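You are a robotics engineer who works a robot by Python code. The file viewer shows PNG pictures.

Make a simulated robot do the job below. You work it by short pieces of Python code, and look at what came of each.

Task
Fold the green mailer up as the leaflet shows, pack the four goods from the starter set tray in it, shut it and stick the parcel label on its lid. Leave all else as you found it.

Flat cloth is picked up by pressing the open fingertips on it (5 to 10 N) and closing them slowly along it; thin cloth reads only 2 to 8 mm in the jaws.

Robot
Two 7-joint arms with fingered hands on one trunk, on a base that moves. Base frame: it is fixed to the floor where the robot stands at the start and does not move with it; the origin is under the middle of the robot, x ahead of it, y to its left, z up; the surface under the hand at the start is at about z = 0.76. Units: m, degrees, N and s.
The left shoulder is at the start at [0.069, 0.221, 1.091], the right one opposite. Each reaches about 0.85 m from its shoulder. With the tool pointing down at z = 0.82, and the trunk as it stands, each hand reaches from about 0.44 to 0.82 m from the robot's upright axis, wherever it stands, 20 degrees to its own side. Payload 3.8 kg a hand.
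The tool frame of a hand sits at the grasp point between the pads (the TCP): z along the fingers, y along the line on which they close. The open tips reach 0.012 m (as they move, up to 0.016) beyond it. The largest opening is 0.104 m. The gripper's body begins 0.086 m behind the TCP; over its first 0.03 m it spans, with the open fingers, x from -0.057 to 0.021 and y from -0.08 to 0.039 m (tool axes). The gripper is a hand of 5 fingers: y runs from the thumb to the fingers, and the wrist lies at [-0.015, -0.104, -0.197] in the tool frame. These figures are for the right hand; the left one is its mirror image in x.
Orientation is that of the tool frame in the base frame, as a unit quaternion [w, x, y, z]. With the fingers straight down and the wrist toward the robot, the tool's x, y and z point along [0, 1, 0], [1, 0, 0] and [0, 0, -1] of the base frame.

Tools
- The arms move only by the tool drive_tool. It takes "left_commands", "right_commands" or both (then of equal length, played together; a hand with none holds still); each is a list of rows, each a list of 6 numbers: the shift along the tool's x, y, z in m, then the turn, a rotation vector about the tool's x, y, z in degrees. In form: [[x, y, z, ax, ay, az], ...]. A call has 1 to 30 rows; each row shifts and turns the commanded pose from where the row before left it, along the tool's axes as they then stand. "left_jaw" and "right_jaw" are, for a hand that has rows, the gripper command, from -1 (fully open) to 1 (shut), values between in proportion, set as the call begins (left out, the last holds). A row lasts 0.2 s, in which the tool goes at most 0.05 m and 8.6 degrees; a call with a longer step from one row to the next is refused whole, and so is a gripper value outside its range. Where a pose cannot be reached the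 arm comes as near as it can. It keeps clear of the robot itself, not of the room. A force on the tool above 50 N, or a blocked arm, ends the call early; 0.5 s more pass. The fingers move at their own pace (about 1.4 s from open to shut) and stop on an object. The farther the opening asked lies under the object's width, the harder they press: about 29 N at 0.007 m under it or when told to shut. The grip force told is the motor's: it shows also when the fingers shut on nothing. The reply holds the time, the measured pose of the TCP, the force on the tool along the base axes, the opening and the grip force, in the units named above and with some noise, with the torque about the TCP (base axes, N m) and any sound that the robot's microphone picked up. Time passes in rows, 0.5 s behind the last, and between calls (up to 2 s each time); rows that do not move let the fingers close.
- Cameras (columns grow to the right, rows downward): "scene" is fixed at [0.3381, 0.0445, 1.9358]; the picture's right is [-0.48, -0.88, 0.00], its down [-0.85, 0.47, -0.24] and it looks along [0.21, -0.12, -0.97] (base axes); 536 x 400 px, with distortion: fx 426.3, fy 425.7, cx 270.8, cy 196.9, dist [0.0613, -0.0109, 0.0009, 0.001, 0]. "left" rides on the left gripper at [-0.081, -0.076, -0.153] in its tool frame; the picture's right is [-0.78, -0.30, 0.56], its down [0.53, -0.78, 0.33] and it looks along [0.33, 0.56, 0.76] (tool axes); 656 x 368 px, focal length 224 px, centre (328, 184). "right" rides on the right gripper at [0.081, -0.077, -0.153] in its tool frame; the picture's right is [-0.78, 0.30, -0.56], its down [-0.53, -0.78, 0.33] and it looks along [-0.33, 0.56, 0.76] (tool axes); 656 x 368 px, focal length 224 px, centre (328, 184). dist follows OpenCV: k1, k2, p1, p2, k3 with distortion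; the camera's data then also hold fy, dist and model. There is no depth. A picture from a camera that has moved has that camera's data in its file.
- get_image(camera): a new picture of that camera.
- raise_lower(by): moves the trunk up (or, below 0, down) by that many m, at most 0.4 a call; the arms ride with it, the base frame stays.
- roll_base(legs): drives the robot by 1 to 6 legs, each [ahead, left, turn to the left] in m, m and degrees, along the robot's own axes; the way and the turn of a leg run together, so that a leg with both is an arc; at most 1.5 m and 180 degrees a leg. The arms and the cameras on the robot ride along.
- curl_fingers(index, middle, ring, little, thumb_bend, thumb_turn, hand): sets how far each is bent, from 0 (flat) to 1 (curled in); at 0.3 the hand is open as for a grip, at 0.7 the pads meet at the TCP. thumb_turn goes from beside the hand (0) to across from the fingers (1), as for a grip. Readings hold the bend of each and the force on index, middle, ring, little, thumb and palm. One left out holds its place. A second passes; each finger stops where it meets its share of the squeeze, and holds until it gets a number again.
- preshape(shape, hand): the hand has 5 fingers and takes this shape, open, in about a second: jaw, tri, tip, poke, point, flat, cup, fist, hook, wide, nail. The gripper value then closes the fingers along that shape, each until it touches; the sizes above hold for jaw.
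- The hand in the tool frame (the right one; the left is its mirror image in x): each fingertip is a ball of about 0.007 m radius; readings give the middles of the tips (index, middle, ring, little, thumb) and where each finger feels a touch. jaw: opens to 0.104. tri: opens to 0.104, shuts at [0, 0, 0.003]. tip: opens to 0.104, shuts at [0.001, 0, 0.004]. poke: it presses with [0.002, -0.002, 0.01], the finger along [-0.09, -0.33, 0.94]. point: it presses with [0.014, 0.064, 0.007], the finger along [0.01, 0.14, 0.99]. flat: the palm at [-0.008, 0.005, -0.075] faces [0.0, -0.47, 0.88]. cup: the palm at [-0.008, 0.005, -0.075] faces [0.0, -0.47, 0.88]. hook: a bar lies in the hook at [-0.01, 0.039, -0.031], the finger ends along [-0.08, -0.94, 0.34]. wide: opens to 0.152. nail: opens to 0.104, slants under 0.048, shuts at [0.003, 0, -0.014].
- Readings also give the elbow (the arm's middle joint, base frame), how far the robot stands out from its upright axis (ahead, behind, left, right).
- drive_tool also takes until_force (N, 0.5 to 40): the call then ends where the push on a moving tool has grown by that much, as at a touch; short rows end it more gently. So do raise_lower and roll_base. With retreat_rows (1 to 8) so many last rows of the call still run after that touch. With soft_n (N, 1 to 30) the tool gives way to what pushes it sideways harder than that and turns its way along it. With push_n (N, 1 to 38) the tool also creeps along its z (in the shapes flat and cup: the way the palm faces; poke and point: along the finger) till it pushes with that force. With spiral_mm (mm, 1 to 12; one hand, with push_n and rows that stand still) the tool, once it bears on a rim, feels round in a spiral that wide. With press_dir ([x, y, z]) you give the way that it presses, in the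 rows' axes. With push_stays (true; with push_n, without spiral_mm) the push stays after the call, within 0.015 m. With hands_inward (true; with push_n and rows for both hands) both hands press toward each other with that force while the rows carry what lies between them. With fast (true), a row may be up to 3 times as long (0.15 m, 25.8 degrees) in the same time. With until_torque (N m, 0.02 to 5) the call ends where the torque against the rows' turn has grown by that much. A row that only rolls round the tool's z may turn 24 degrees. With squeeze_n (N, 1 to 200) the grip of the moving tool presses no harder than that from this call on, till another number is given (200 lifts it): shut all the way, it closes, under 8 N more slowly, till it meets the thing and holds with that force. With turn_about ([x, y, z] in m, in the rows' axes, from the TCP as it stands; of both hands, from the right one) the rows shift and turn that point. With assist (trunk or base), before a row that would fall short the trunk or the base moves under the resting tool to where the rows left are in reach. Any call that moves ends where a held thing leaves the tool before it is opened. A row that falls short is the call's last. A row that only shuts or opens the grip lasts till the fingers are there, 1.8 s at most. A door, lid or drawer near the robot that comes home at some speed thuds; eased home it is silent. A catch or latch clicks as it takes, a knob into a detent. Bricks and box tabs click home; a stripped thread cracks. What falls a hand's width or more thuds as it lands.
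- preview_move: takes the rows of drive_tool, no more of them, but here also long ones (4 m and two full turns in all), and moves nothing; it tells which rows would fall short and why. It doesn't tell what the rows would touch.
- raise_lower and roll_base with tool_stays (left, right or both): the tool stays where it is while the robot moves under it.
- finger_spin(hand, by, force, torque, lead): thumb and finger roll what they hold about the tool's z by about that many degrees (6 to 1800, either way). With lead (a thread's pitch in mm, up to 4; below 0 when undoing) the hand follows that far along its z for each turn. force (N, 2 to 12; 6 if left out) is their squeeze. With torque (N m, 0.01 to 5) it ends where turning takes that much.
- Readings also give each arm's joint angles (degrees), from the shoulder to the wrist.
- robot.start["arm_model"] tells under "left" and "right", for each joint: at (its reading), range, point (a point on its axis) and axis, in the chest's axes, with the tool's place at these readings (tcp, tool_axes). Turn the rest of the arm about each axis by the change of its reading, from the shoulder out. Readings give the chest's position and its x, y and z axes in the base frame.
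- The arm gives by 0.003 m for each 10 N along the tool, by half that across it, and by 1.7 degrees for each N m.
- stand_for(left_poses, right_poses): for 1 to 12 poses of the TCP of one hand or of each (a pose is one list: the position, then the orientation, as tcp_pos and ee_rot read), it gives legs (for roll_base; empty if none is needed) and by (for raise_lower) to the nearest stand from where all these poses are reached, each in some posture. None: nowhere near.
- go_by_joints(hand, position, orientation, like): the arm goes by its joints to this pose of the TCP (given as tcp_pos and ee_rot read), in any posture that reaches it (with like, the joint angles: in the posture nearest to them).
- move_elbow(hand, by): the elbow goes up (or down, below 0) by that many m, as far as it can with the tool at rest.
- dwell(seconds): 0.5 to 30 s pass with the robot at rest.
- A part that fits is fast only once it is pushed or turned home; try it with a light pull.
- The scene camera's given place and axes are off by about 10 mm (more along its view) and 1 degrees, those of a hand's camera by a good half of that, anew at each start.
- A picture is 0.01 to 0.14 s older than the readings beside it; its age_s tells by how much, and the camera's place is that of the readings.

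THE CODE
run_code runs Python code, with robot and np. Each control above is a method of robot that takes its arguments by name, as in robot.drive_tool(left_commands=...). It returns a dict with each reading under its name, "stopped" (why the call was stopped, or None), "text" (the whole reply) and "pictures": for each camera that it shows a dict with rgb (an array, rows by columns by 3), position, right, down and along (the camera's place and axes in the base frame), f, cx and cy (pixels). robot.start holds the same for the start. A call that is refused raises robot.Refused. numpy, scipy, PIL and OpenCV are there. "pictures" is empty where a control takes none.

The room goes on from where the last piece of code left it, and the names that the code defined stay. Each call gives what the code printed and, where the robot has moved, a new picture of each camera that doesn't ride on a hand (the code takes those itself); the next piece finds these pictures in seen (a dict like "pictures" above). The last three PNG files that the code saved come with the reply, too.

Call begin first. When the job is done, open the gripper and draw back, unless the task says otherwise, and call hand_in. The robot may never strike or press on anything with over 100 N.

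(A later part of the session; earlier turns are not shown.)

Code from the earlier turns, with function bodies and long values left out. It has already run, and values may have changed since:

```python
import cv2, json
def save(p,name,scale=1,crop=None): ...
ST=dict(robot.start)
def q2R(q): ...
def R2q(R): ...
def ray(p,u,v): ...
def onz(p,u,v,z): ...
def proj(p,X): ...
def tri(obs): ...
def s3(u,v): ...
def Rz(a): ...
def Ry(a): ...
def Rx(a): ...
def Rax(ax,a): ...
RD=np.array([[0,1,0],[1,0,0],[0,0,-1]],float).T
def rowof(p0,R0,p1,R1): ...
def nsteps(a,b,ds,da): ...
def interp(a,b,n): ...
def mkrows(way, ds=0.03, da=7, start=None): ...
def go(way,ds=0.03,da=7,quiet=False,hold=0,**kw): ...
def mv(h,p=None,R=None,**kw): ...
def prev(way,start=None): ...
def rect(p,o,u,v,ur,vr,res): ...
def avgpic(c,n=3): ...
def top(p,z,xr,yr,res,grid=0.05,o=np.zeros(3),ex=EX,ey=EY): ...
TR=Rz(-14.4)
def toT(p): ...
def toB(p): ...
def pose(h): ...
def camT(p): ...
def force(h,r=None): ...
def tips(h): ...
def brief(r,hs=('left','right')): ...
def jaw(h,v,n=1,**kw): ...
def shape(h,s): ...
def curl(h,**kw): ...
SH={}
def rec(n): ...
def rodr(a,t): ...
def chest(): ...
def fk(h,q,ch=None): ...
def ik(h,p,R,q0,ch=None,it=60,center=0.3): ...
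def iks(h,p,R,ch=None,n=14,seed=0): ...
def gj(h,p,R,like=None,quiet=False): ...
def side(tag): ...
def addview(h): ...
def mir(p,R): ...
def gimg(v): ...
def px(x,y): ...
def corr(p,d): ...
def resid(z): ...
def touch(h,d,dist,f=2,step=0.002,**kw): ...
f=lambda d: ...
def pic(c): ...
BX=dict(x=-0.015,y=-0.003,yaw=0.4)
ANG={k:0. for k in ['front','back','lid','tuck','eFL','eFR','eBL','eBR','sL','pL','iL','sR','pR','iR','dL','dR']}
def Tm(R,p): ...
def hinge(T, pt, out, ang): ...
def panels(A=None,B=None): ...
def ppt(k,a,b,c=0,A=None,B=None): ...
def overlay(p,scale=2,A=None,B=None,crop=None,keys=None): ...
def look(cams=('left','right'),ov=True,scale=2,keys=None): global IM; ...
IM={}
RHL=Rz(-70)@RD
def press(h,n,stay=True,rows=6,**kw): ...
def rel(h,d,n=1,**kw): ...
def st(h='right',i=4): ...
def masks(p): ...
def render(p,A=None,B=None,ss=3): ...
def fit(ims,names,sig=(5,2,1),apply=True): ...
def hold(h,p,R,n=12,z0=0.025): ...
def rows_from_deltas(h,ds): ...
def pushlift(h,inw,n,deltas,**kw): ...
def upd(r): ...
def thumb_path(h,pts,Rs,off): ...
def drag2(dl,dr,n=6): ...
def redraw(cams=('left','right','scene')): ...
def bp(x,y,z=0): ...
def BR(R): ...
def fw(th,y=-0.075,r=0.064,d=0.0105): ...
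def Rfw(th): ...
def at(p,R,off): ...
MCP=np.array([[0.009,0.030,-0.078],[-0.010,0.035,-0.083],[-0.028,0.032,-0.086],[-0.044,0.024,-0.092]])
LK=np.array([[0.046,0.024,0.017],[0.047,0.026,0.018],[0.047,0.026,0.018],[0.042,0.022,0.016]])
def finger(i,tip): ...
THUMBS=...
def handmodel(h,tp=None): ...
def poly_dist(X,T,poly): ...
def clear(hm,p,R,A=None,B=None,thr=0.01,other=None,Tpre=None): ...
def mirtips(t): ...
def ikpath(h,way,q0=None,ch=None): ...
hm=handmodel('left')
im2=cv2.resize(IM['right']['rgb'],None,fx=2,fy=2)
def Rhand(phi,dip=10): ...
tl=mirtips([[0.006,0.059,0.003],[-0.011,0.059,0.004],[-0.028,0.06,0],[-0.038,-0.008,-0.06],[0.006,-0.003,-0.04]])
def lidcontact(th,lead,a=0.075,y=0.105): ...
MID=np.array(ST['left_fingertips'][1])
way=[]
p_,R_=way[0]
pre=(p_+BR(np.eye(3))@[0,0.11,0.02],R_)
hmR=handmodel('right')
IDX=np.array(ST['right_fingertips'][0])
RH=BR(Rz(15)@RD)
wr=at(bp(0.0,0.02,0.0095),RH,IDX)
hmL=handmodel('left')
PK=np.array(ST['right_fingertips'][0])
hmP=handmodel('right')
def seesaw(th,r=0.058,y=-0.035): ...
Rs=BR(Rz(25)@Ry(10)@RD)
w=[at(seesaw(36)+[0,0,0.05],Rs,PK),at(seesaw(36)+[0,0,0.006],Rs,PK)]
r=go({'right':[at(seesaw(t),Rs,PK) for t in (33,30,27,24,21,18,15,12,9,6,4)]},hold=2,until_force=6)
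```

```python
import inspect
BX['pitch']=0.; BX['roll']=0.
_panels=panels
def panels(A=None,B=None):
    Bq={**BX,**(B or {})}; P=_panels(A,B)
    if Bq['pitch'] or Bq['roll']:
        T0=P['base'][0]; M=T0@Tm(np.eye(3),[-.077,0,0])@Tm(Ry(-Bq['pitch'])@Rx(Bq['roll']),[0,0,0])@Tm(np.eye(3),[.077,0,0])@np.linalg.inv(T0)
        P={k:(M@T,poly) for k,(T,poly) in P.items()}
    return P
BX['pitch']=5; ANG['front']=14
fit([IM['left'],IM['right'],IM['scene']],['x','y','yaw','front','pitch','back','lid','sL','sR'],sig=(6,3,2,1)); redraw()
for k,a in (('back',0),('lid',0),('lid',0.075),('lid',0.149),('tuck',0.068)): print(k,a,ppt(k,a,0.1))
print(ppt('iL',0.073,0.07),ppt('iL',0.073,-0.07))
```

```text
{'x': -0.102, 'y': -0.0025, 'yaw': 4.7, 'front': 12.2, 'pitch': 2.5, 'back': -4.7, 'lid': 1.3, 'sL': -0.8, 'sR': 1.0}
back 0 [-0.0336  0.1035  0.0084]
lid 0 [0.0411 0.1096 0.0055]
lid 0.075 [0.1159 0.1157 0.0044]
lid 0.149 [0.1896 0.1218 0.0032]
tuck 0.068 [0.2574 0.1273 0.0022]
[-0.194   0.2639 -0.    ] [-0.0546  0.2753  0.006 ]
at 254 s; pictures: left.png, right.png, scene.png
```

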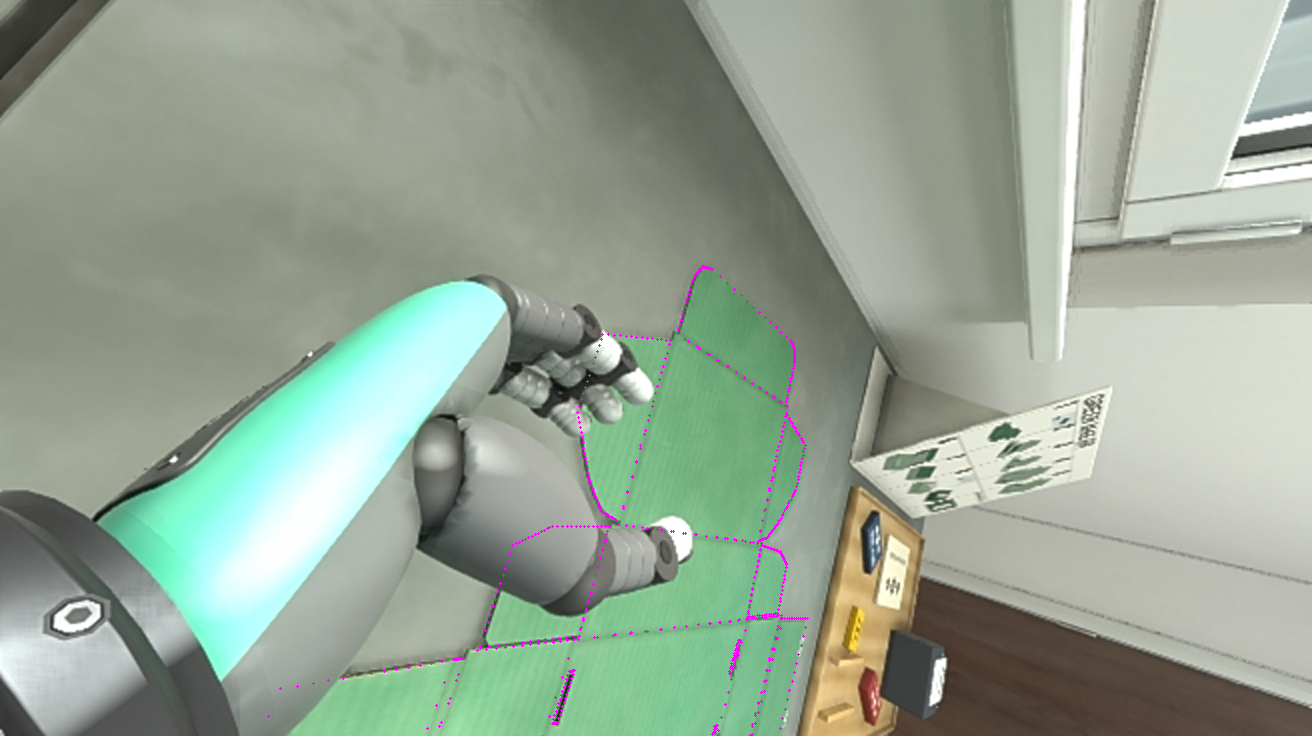

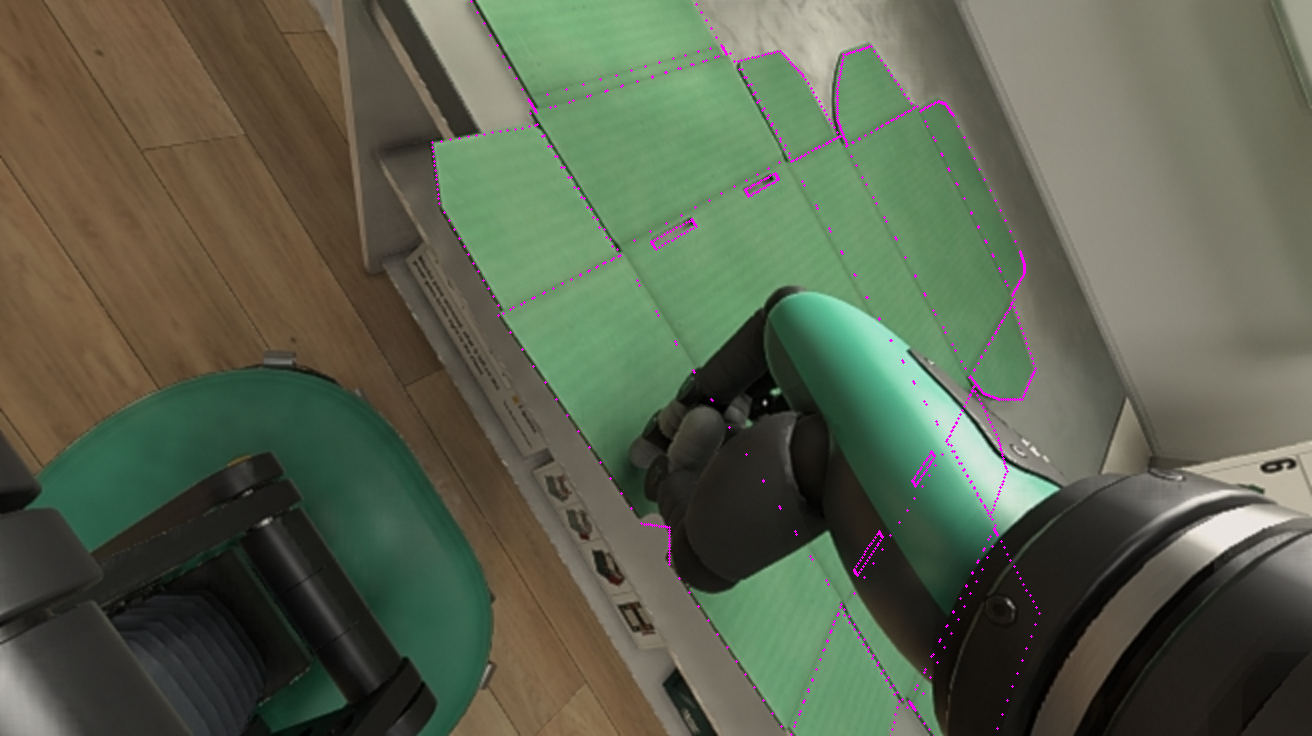

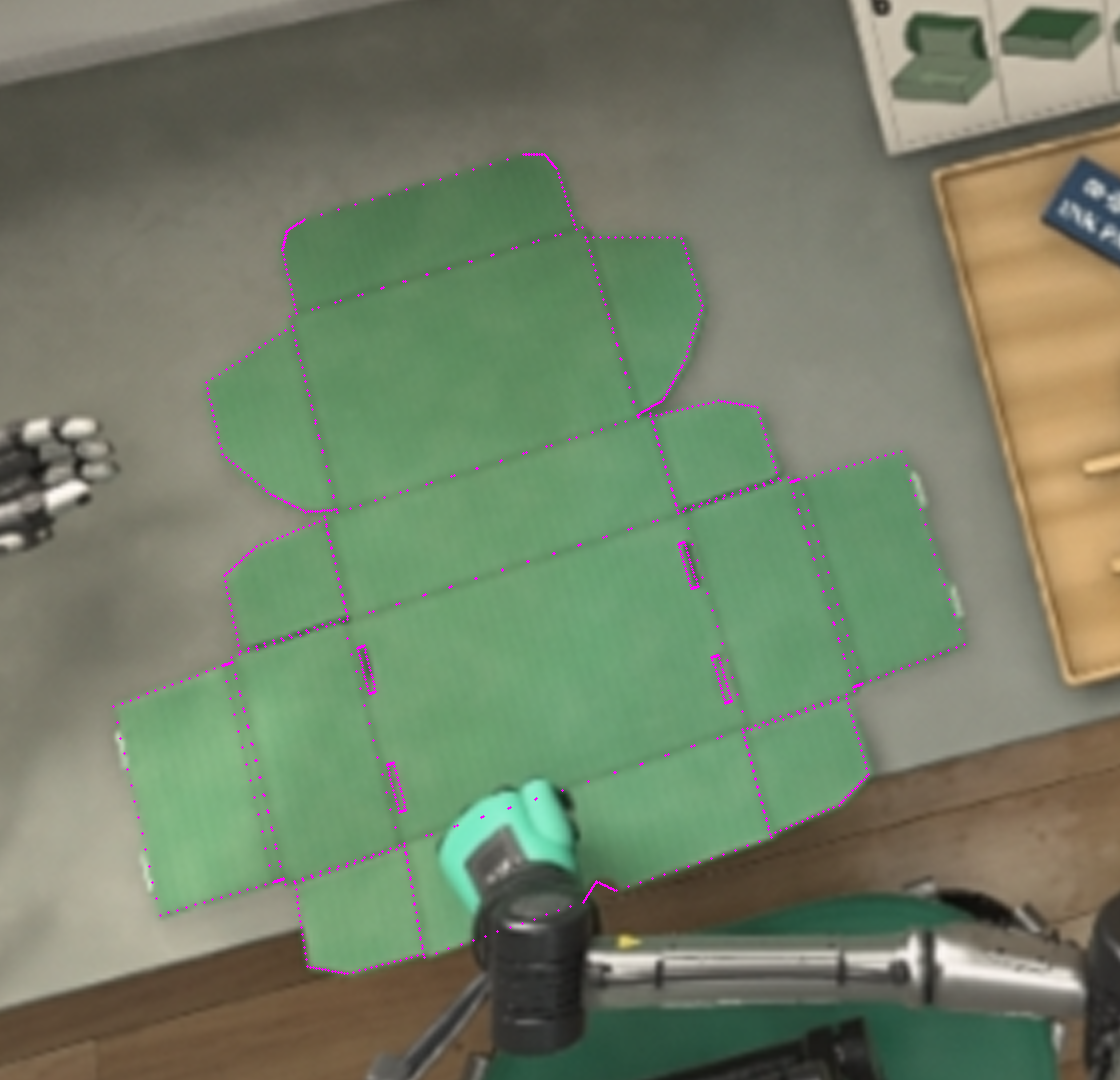

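```python
go({'right':[(pose('right')[0]+[0.01,0,0.06],None),(pose('right')[0]+[0.0,-0.14,0.09],None)]},ds=0.01,quiet=True)
BX['pitch']=0; ANG.update(back=0,lid=0,sL=0,sR=0,front=30)
look(['left','right','scene']); fit([IM['left'],IM['right'],IM['scene']],['x','y','yaw','front'],sig=(6,3,2,1)); redraw(['right','scene'])
robot.dwell(seconds=15)
look(['right'],keys=None); fit([IM['right']],['front'],sig=(3,2,1))
```

```text
{'x': -0.1024, 'y': -0.0046, 'yaw': 4.9, 'front': 18.6}
{'front': 18.6}
at 274 s; pictures: scene, left.png, scene.png, right.png
```

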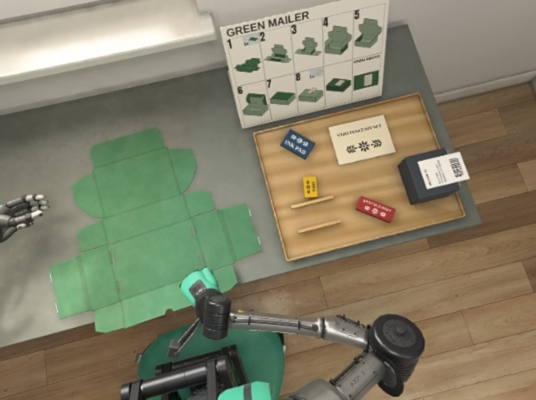

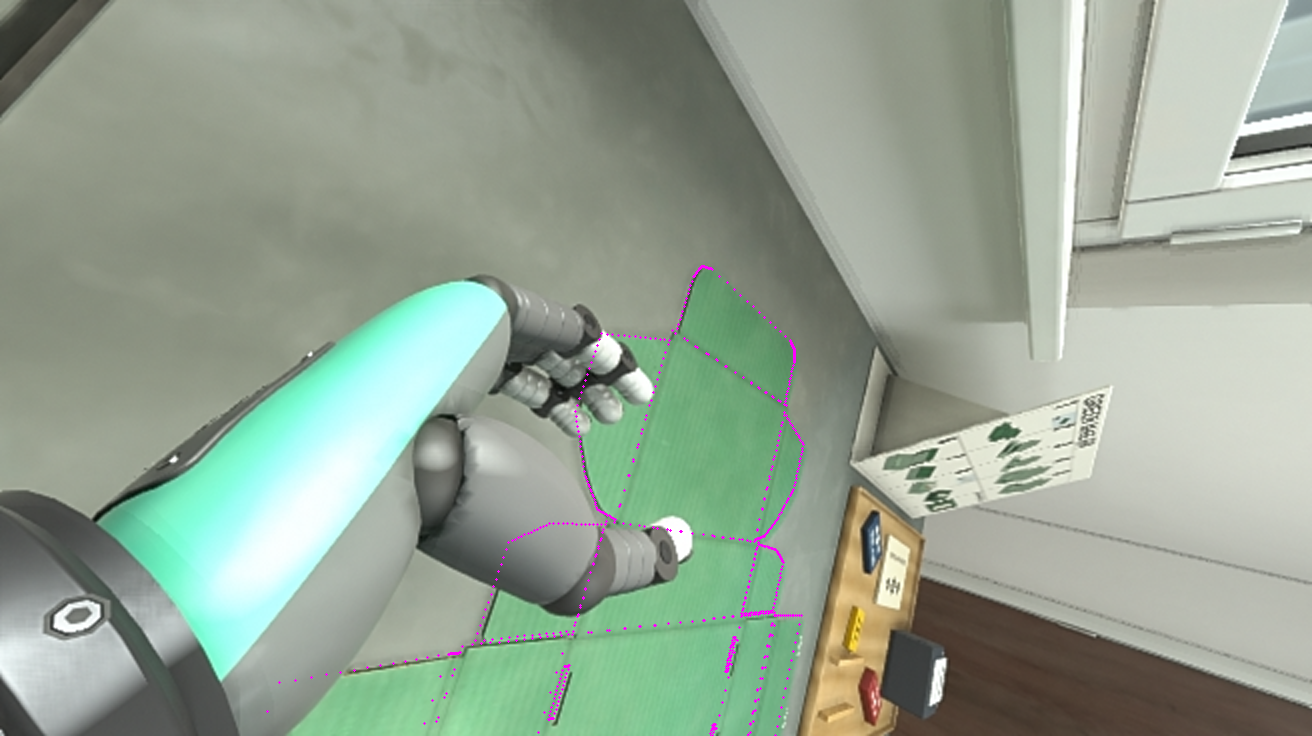

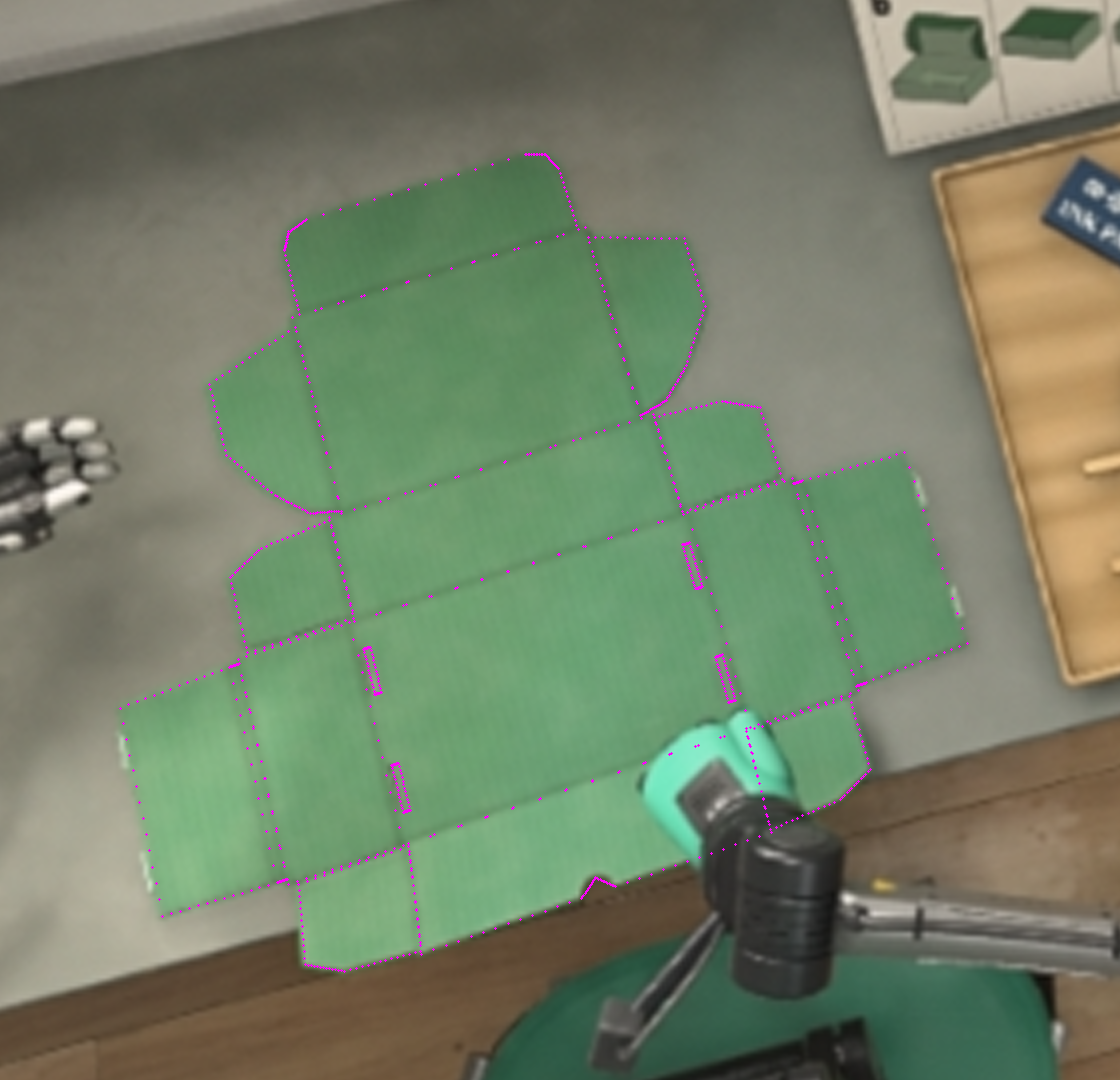

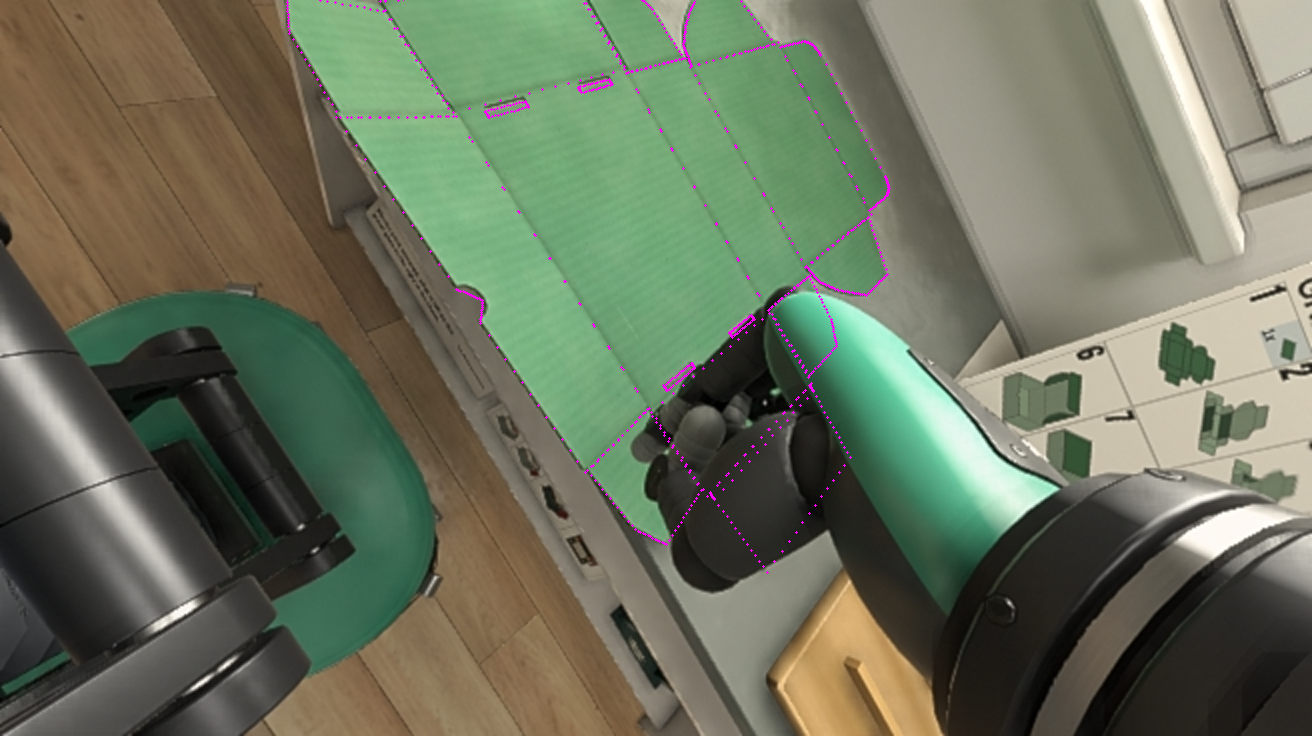

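```python
BX['beta']=0.
def panels(A=None,B=None):
    Bq={**BX,**(B or {})}; P=_panels(A,B)
    if Bq['pitch'] or Bq['roll'] or Bq['beta']:
        T0=P['base'][0]; I=np.eye(3); o=[0,0,0]
        M=T0@Tm(I,[.077,0,0])@Tm(Ry(Bq['beta']),o)@Tm(I,[-.154,0,0])@Tm(Ry(-Bq['pitch'])@Rx(Bq['roll']),o)@Tm(I,[.077,0,0])@np.linalg.inv(T0)
        P={k:(M@T,poly) for k,(T,poly) in P.items()}
    return P
hmL=handmodel('left',mirtips(SH['jaw0'][1])); hmT=handmodel('right',SH['thumbnail'][1]); TH=SH['thumbnail'][1][4]
RHB=BR(Rz(-95)@Ry(-8)@RD)
hl=(bp(0.077+0.03,0.05,0.013),RHB)
print(ikpath('left',[hl],[54,27,-67,67,83,-50,-46]))
def basew(b,fr=23):
    s=np.clip(b/65,0,1); R=BR(Rz(20*(1-s))@Ry(-12*(1-s))@RD)
    return at(ppt('front',0.063,0.045,-0.0105,A={'front':fr,'back':b},B={'beta':b}),R,TH)
for b in (0,20,40,55,65,75):
    kw=dict(A={'front':23,'back':b},B={'beta':b})
    print(b,clear(hmL,*hl,thr=0.02,**kw)); print('   ',basew(b)[0],clear(hmT,*basew(b),thr=0.006,other=(hmL,*hl),**kw))
for o in ikpath('right',[basew(b) for b in (0,20,40,55,65)]): print(o)
```

```text
[([49, 21, -54, 55, 93, -64, -80], np.float64(0.0), 44, [-0.28, 0.3, 0.28])]
0 [(-5, 'back', 'thumbtip'), (-4, 'table', 'thumbtip'), (4, 'back', 'middletip'), (5, 'back', 'indextip'), (6, 'table', 'middletip'), (7, 'table', 'indextip'), (8, 'back', 'ringtip'), (9, 'back', 'thumb'), (10, 'table', 'ringtip'), (10, 'table', 'thumb'), (15, 'eBL', 'thumb'), (15, 'eBL', 'thumbtip'), (17, 'base', 'indextip'), (17, 'lid', 'ringtip')]
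    [-0.2115 -0.0505  0.0076] [(2, 'front', 'thumbtip')]
20 [(-5, 'back', 'thumbtip'), (-4, 'table', 'thumbtip'), (4, 'back', 'middletip'), (5, 'back', 'indextip'), (6, 'table', 'middletip'), (7, 'table', 'indextip'), (8, 'back', 'ringtip'), (9, 'back', 'thumb'), (10, 'table', 'ringtip'), (10, 'table', 'thumb'), (15, 'eBL', 'thumb'), (15, 'eBL', 'thumbtip'), (17, 'base', 'indextip'), (17, 'lid', 'ringtip')]
    [-0.1931 -0.052   0.0789] [(2, 'front', 'thumbtip')]
40 [(-5, 'back', 'thumbtip'), (-4, 'table', 'thumbtip'), (4, 'back', 'middletip'), (5, 'back', 'indextip'), (6, 'table', 'middletip'), (7, 'table', 'indextip'), (8, 'back', 'ringtip'), (9, 'back', 'thumb'), (10, 'table', 'ringtip'), (10, 'table', 'thumb'), (15, 'eBL', 'thumb'), (15, 'eBL', 'thumbtip'), (17, 'base', 'indextip'), (17, 'lid', 'ringtip')]
    [-0.1512 -0.0515  0.1395] [(2, 'front', 'thumbtip')]
55 [(-5, 'back', 'thumbtip'), (-4, 'table', 'thumbtip'), (4, 'back', 'middletip'), (5, 'back', 'indextip'), (6, 'table', 'middletip'), (7, 'table', 'indextip'), (8, 'back', 'ringtip'), (9, 'back', 'thumb'), (10, 'table', 'ringtip'), (10, 'table', 'thumb'), (15, 'eBL', 'thumb'), (15, 'eBL', 'thumbtip'), (17, 'base', 'indextip'), (17, 'lid', 'ringtip')]
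    [-0.1075 -0.0499  0.1735] [(2, 'front', 'thumbtip'), (6, 'front', 'indextip')]
65 [(-5, 'back', 'thumbtip'), (-4, 'table', 'thumbtip'), (-3, 'eFL', 'cam'), (4, 'back', 'middletip'), (5, 'back', 'indextip'), (6, 'sL', 'cam'), (6, 'table', 'middletip'), (7, 'table', 'indextip'), (8, 'back', 'ringtip'), (9, 'back', 'thumb'), (10, 'table', 'ringtip'), (10, 'table', 'thumb'), (15, 'eBL', 'thumb'), (15, 'eBL', 'thumbtip'), (17, 'base', 'indextip'), (17, 'lid', 'ringtip'), (20, 'pL', 'cam')]
    [-0.0741 -0.0485  0.1893] [(2, 'front', 'thumbtip'), (6, 'front', 'indextip')]
75 [(-15, 'eFL', 'cam'), (-8, 'sL', 'cam'), (-5, 'back', 'thumbtip'), (-4, 'table', 'thumbtip'), (0, 'eFL', 'rod'), (4, 'back', 'middletip'), (5, 'back', 'indextip'), (6, 'sL', 'rod'), (6, 'table', 'middletip'), (7, 'table', 'indextip'), (8, 'back', 'ringtip'), (9, 'back', 'thumb'), (10, 'table', 'ringtip'), (10, 'table', 'thumb'), (12, 'pL', 'cam'), (15, 'eBL', 'thumb'), (15, 'eBL', 'thumbtip'), (16, 'base', 'indextip'), (17, 'iL', 'cam'), (17, 'lid', 'ringtip'), (18, 'base', 'index')]
    [-0.0379 -0.0454  0.1997] [(2, 'front', 'thumbtip'), (6, 'front', 'indextip')]
([6, 47, -62, 125, -20, -51, 60], np.float64(0.0), 19, [-0.47, -0.42, 0.25])
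([10, 44, -57, 135, -7, -69, 54], np.float64(0.0), 9, [-0.45, -0.41, 0.24])
([22, 37, -52, 135, 5, -85, 51], np.float64(0.0), 9, [-0.4, -0.38, 0.23])
([38, 35, -55, 128, 17, -92, 57], np.float64(0.0), 16, [-0.33, -0.37, 0.26])
([54, 36, -65, 121, 28, -90, 65], np.float64(0.0), 23, [-0.29, -0.37, 0.32])
at 274 s; pictures: none, as the robot has not moved
```

```python
RHB=BR(Rz(-95)@RD)
w={'left':[(pose('left')[0]+[-0.03,0,0.05],None),(bp(0.117,0.12,0.12),RHB),(bp(0.117,0.05,0.04),RHB)]}
r=prev(w); assert 'every row is in reach' in r['text']
go(w,quiet=True); shape('left','jaw'); jaw('left',-0.1)
hold('left',bp(0.117,0.05),RHB,14)
shape('right','nail'); jaw('right',0.3); curl('right',index=0.97); TH=np.array(ST['right_fingertips'][4]); print(TH)
p_,R_=basew(0,16)
w={'right':[(p_+[-0.035,-0.02,0.07],R_),(p_+[-0.035,-0.01,-0.004],R_),(p_+[0,0,-0.002],R_)]}
r=prev(w); assert 'every row is in reach' in r['text']
go(w,ds=0.012,quiet=True); st()
for a,b in ((0,20),(20,40),(40,58)):
    r=go({'right':[basew(t) for t in np.linspace(a,b,7)[1:]]},hold=3,quiet=True); st(); print(TR.T@np.array(ST['right_mean force']),force('left').round(1))
ANG.update(back=58,front=23); BX['beta']=58
look(['left','right','scene'])
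```

```text
every row is in reach
left fingertips at the last pose, as now bent (base frame): [[0.687, 0.261, 0.795], [0.703, 0.257, 0.795], [0.719, 0.251, 0.799], [0.735, 0.294, 0.858], [0.709, 0.321, 0.796]]
left p [0.0112 0.055  0.015 ] F [-2.4  2.2 15.7] w 0.0577 g 0.1 ff [6.0, 1.7, 0.0, 0.0, 8.1, 0.1] j [57, 20, -66, 54, 94, -62, -74]
[ 0.001  -0.0261 -0.0145]
right hand would fall short: row 1 (row 1: joint 4 at its end (1 is at the shoulder); short by 0.054 m and 19.0 degrees; another posture of the arm reaches the last pose; with assist the robot looks for a place from which the rows are in reach)
right fingertips at the last pose, as now bent (base frame): [[0.445, 0.245, 0.793], [0.448, 0.231, 0.805], [0.446, 0.215, 0.812], [0.445, 0.203, 0.818], [0.431, 0.238, 0.769]]
Traceback (most recent call last):
  File "code48", line 10, in <module>
    r=prev(w); assert 'every row is in reach' in r['text']
                      ^^^^^^^^^^^^^^^^^^^^^^^^^^^^^^^^^^^^
AssertionError
at 292 s; pictures: scene
```

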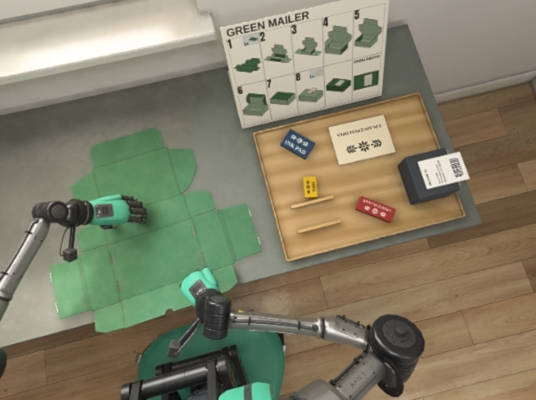

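```python
def basew(b,fr=23):
    s=np.clip(b/58,0,1); R=BR(Rz(-5)@Ry(-10*(1-s))@RD)
    return at(ppt('front',0.063,0.03,-0.0105,A={'front':fr,'back':b},B={'beta':b}),R,TH)
p_,R_=basew(0,16)
w={'right':[(p_+[0.0,0,0.06],R_),(p_+[-0.03,0,0.03],R_),(p_+[-0.03,0,-0.003],R_),(p_+[0,0,-0.002],R_)]}
print(clear(hmT,*w['right'][-1],thr=0.006),clear(hmT,*w['right'][1],thr=0.006))
r=prev({'right':w['right']+[basew(b) for b in (10,20,30,40,50,58)]}); assert 'every row is in reach' in r['text']
go(w,ds=0.012,quiet=True); st()
for a,b in ((0,20),(20,40),(40,58)):
    r=go({'right':[basew(t) for t in np.linspace(a,b,7)[1:]]},hold=3,quiet=True); st(); print(TR.T@np.array(ST['right_mean force']),force('left').round(1))
ANG.update(back=58,front=23); BX['beta']=58
look(['left','right','scene'])
```

```text
[(-3, 'table', 'thumbtip'), (2, 'front', 'index'), (2, 'front', 'indextip')] []
every row is in reach
right fingertips at the last pose, as now bent (base frame): [[0.568, 0.233, 0.975], [0.567, 0.218, 0.986], [0.559, 0.204, 0.994], [0.556, 0.193, 1.001], [0.547, 0.234, 0.954]]
right tip [-0.2399 -0.0449  0.0079] F [-0.  -0.7 -0.3] ff [0.0, 0.0, 0.0, 0.0, 0.0, 0.1] touch None 
right tip [-0.2223 -0.0453  0.0905] F [-0.3  0.  -1.5] ff [0.1, 0.1, 0.0, 0.1, 1.3, 0.1] touch [None, None, None, None, [0.002, -0.0209, -0.0194]] 
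[-0.3899 -0.0898 -1.32  ] [-0.5  0.6 14.7]
right tip [-0.1794 -0.0424  0.1527] F [-1.7  0.6 -1.5] ff [0.1, 0.0, 0.0, 0.0, 1.3, 0.0] touch [None, None, None, None, [0.0022, -0.0213, -0.0175]] 
[-0.8471  0.4846 -0.94  ] [ 0.6  0.8 14.4]
right tip [-0.1261 -0.0359  0.1923] F [-0.2 -0.9  0.3] ff [0.0, 0.0, 0.0, 0.0, 1.2, 0.1] touch [None, None, None, None, [0.0017, -0.0196, -0.0152]] 
[-0.9031 -0.6242 -0.55  ] [-0.5  0.5 13.4]
at 302 s; pictures: scene, left.png, right.png, scene.png
```

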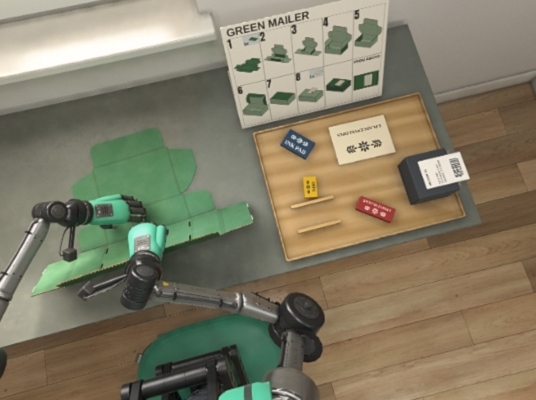

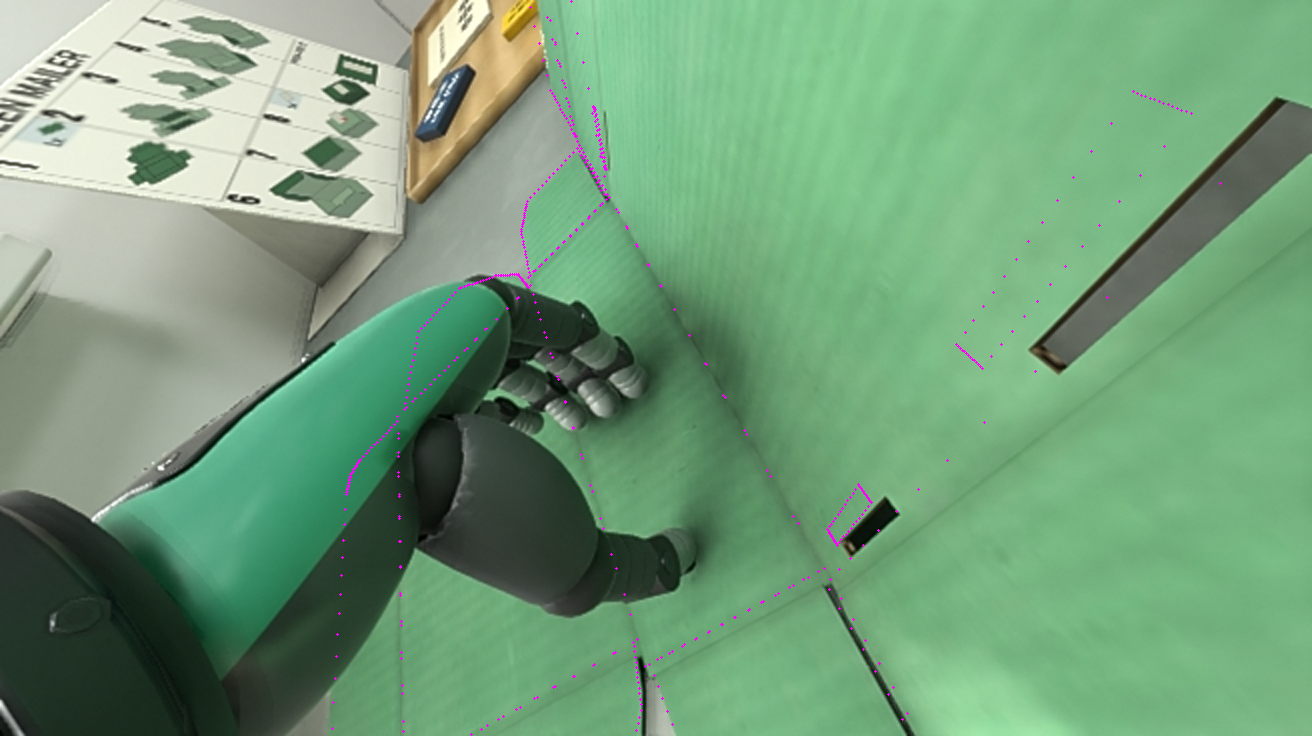

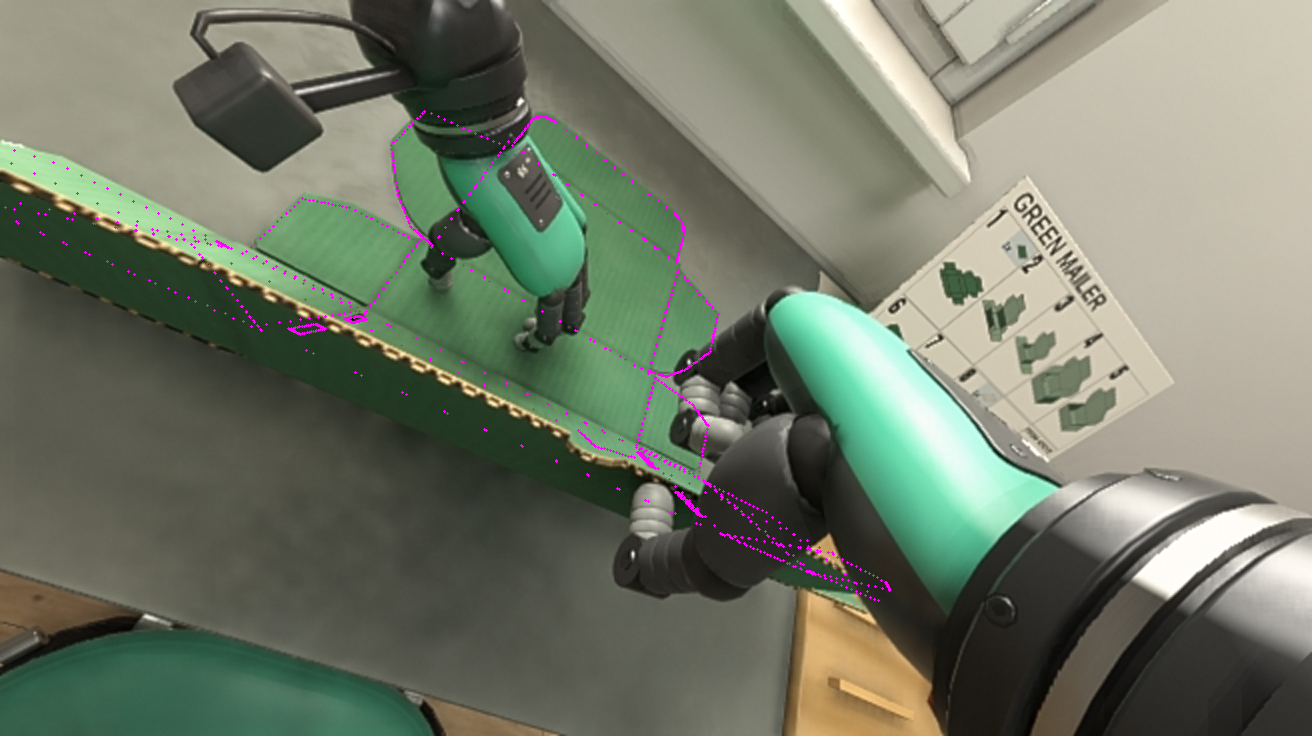

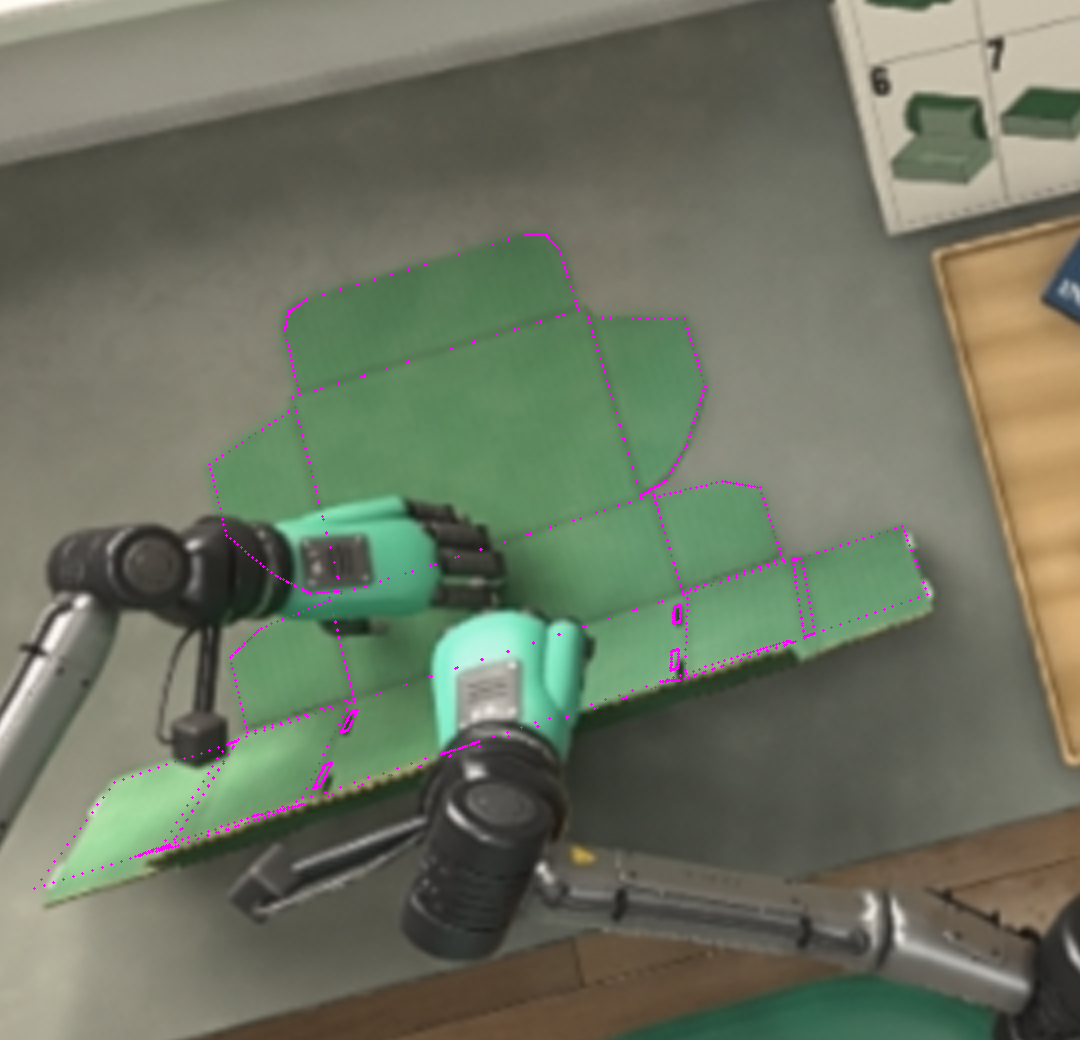

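```python
r=go({'right':[basew(t) for t in (60,62,64)]},hold=3,quiet=True); st()
def snap(cams=('left','right','scene')):
    for c in cams: IM[c]=avgpic(c,2)
    return [IM[c] for c in cams]
_p2=panels
def fitb(ims,names,**kw):
    # 'back' tied to beta (lid flat on the table)
    global panels
    panels=lambda A=None,B=None:_p2({**(A or {}),'back':{**BX,**(B or {})}['beta']},B)
    try: fit(ims,names,**kw)
    finally: panels=_p2
    ANG['back']=BX['beta']
fitb(snap(),['beta','front'])
r=go({'right':[basew(t) for t in (58,52,46,40,34)]},quiet=True); st()
p_,R_=pose('right'); r=go({'right':[(p_+[-0.02,0,0.0],None),(p_+[-0.03,0,0.07],None)]},quiet=True); st()
BX['beta']=45
fitb(snap(),['beta','front'],sig=(8,4,2,1)); redraw()
```

```text
right tip [-0.1009 -0.0338  0.2036] F [-1.  -0.5  0. ] ff [0.0, 0.0, 0.1, 0.0, 1.1, 0.1] touch [None, None, None, None, [0.0024, -0.02, -0.0145]] 
{'beta': 57.1, 'front': 43.7}
right tip [-0.1949 -0.0421  0.136 ] F [0.2 0.6 0.5] ff [0.1, 0.0, 0.0, 0.0, 0.4, 0.0] touch [None, None, None, None, [0.0018, -0.0197, -0.018]] 
right tip [-0.2252 -0.0436  0.2055] F [0.4 0.1 0.9] ff [0.0, 0.0, 0.0, 0.0, 0.0, 0.1] touch None 
{'beta': 30.6, 'front': 78.4}
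at 306 s; pictures: scene, left.png, right.png, scene.png
```

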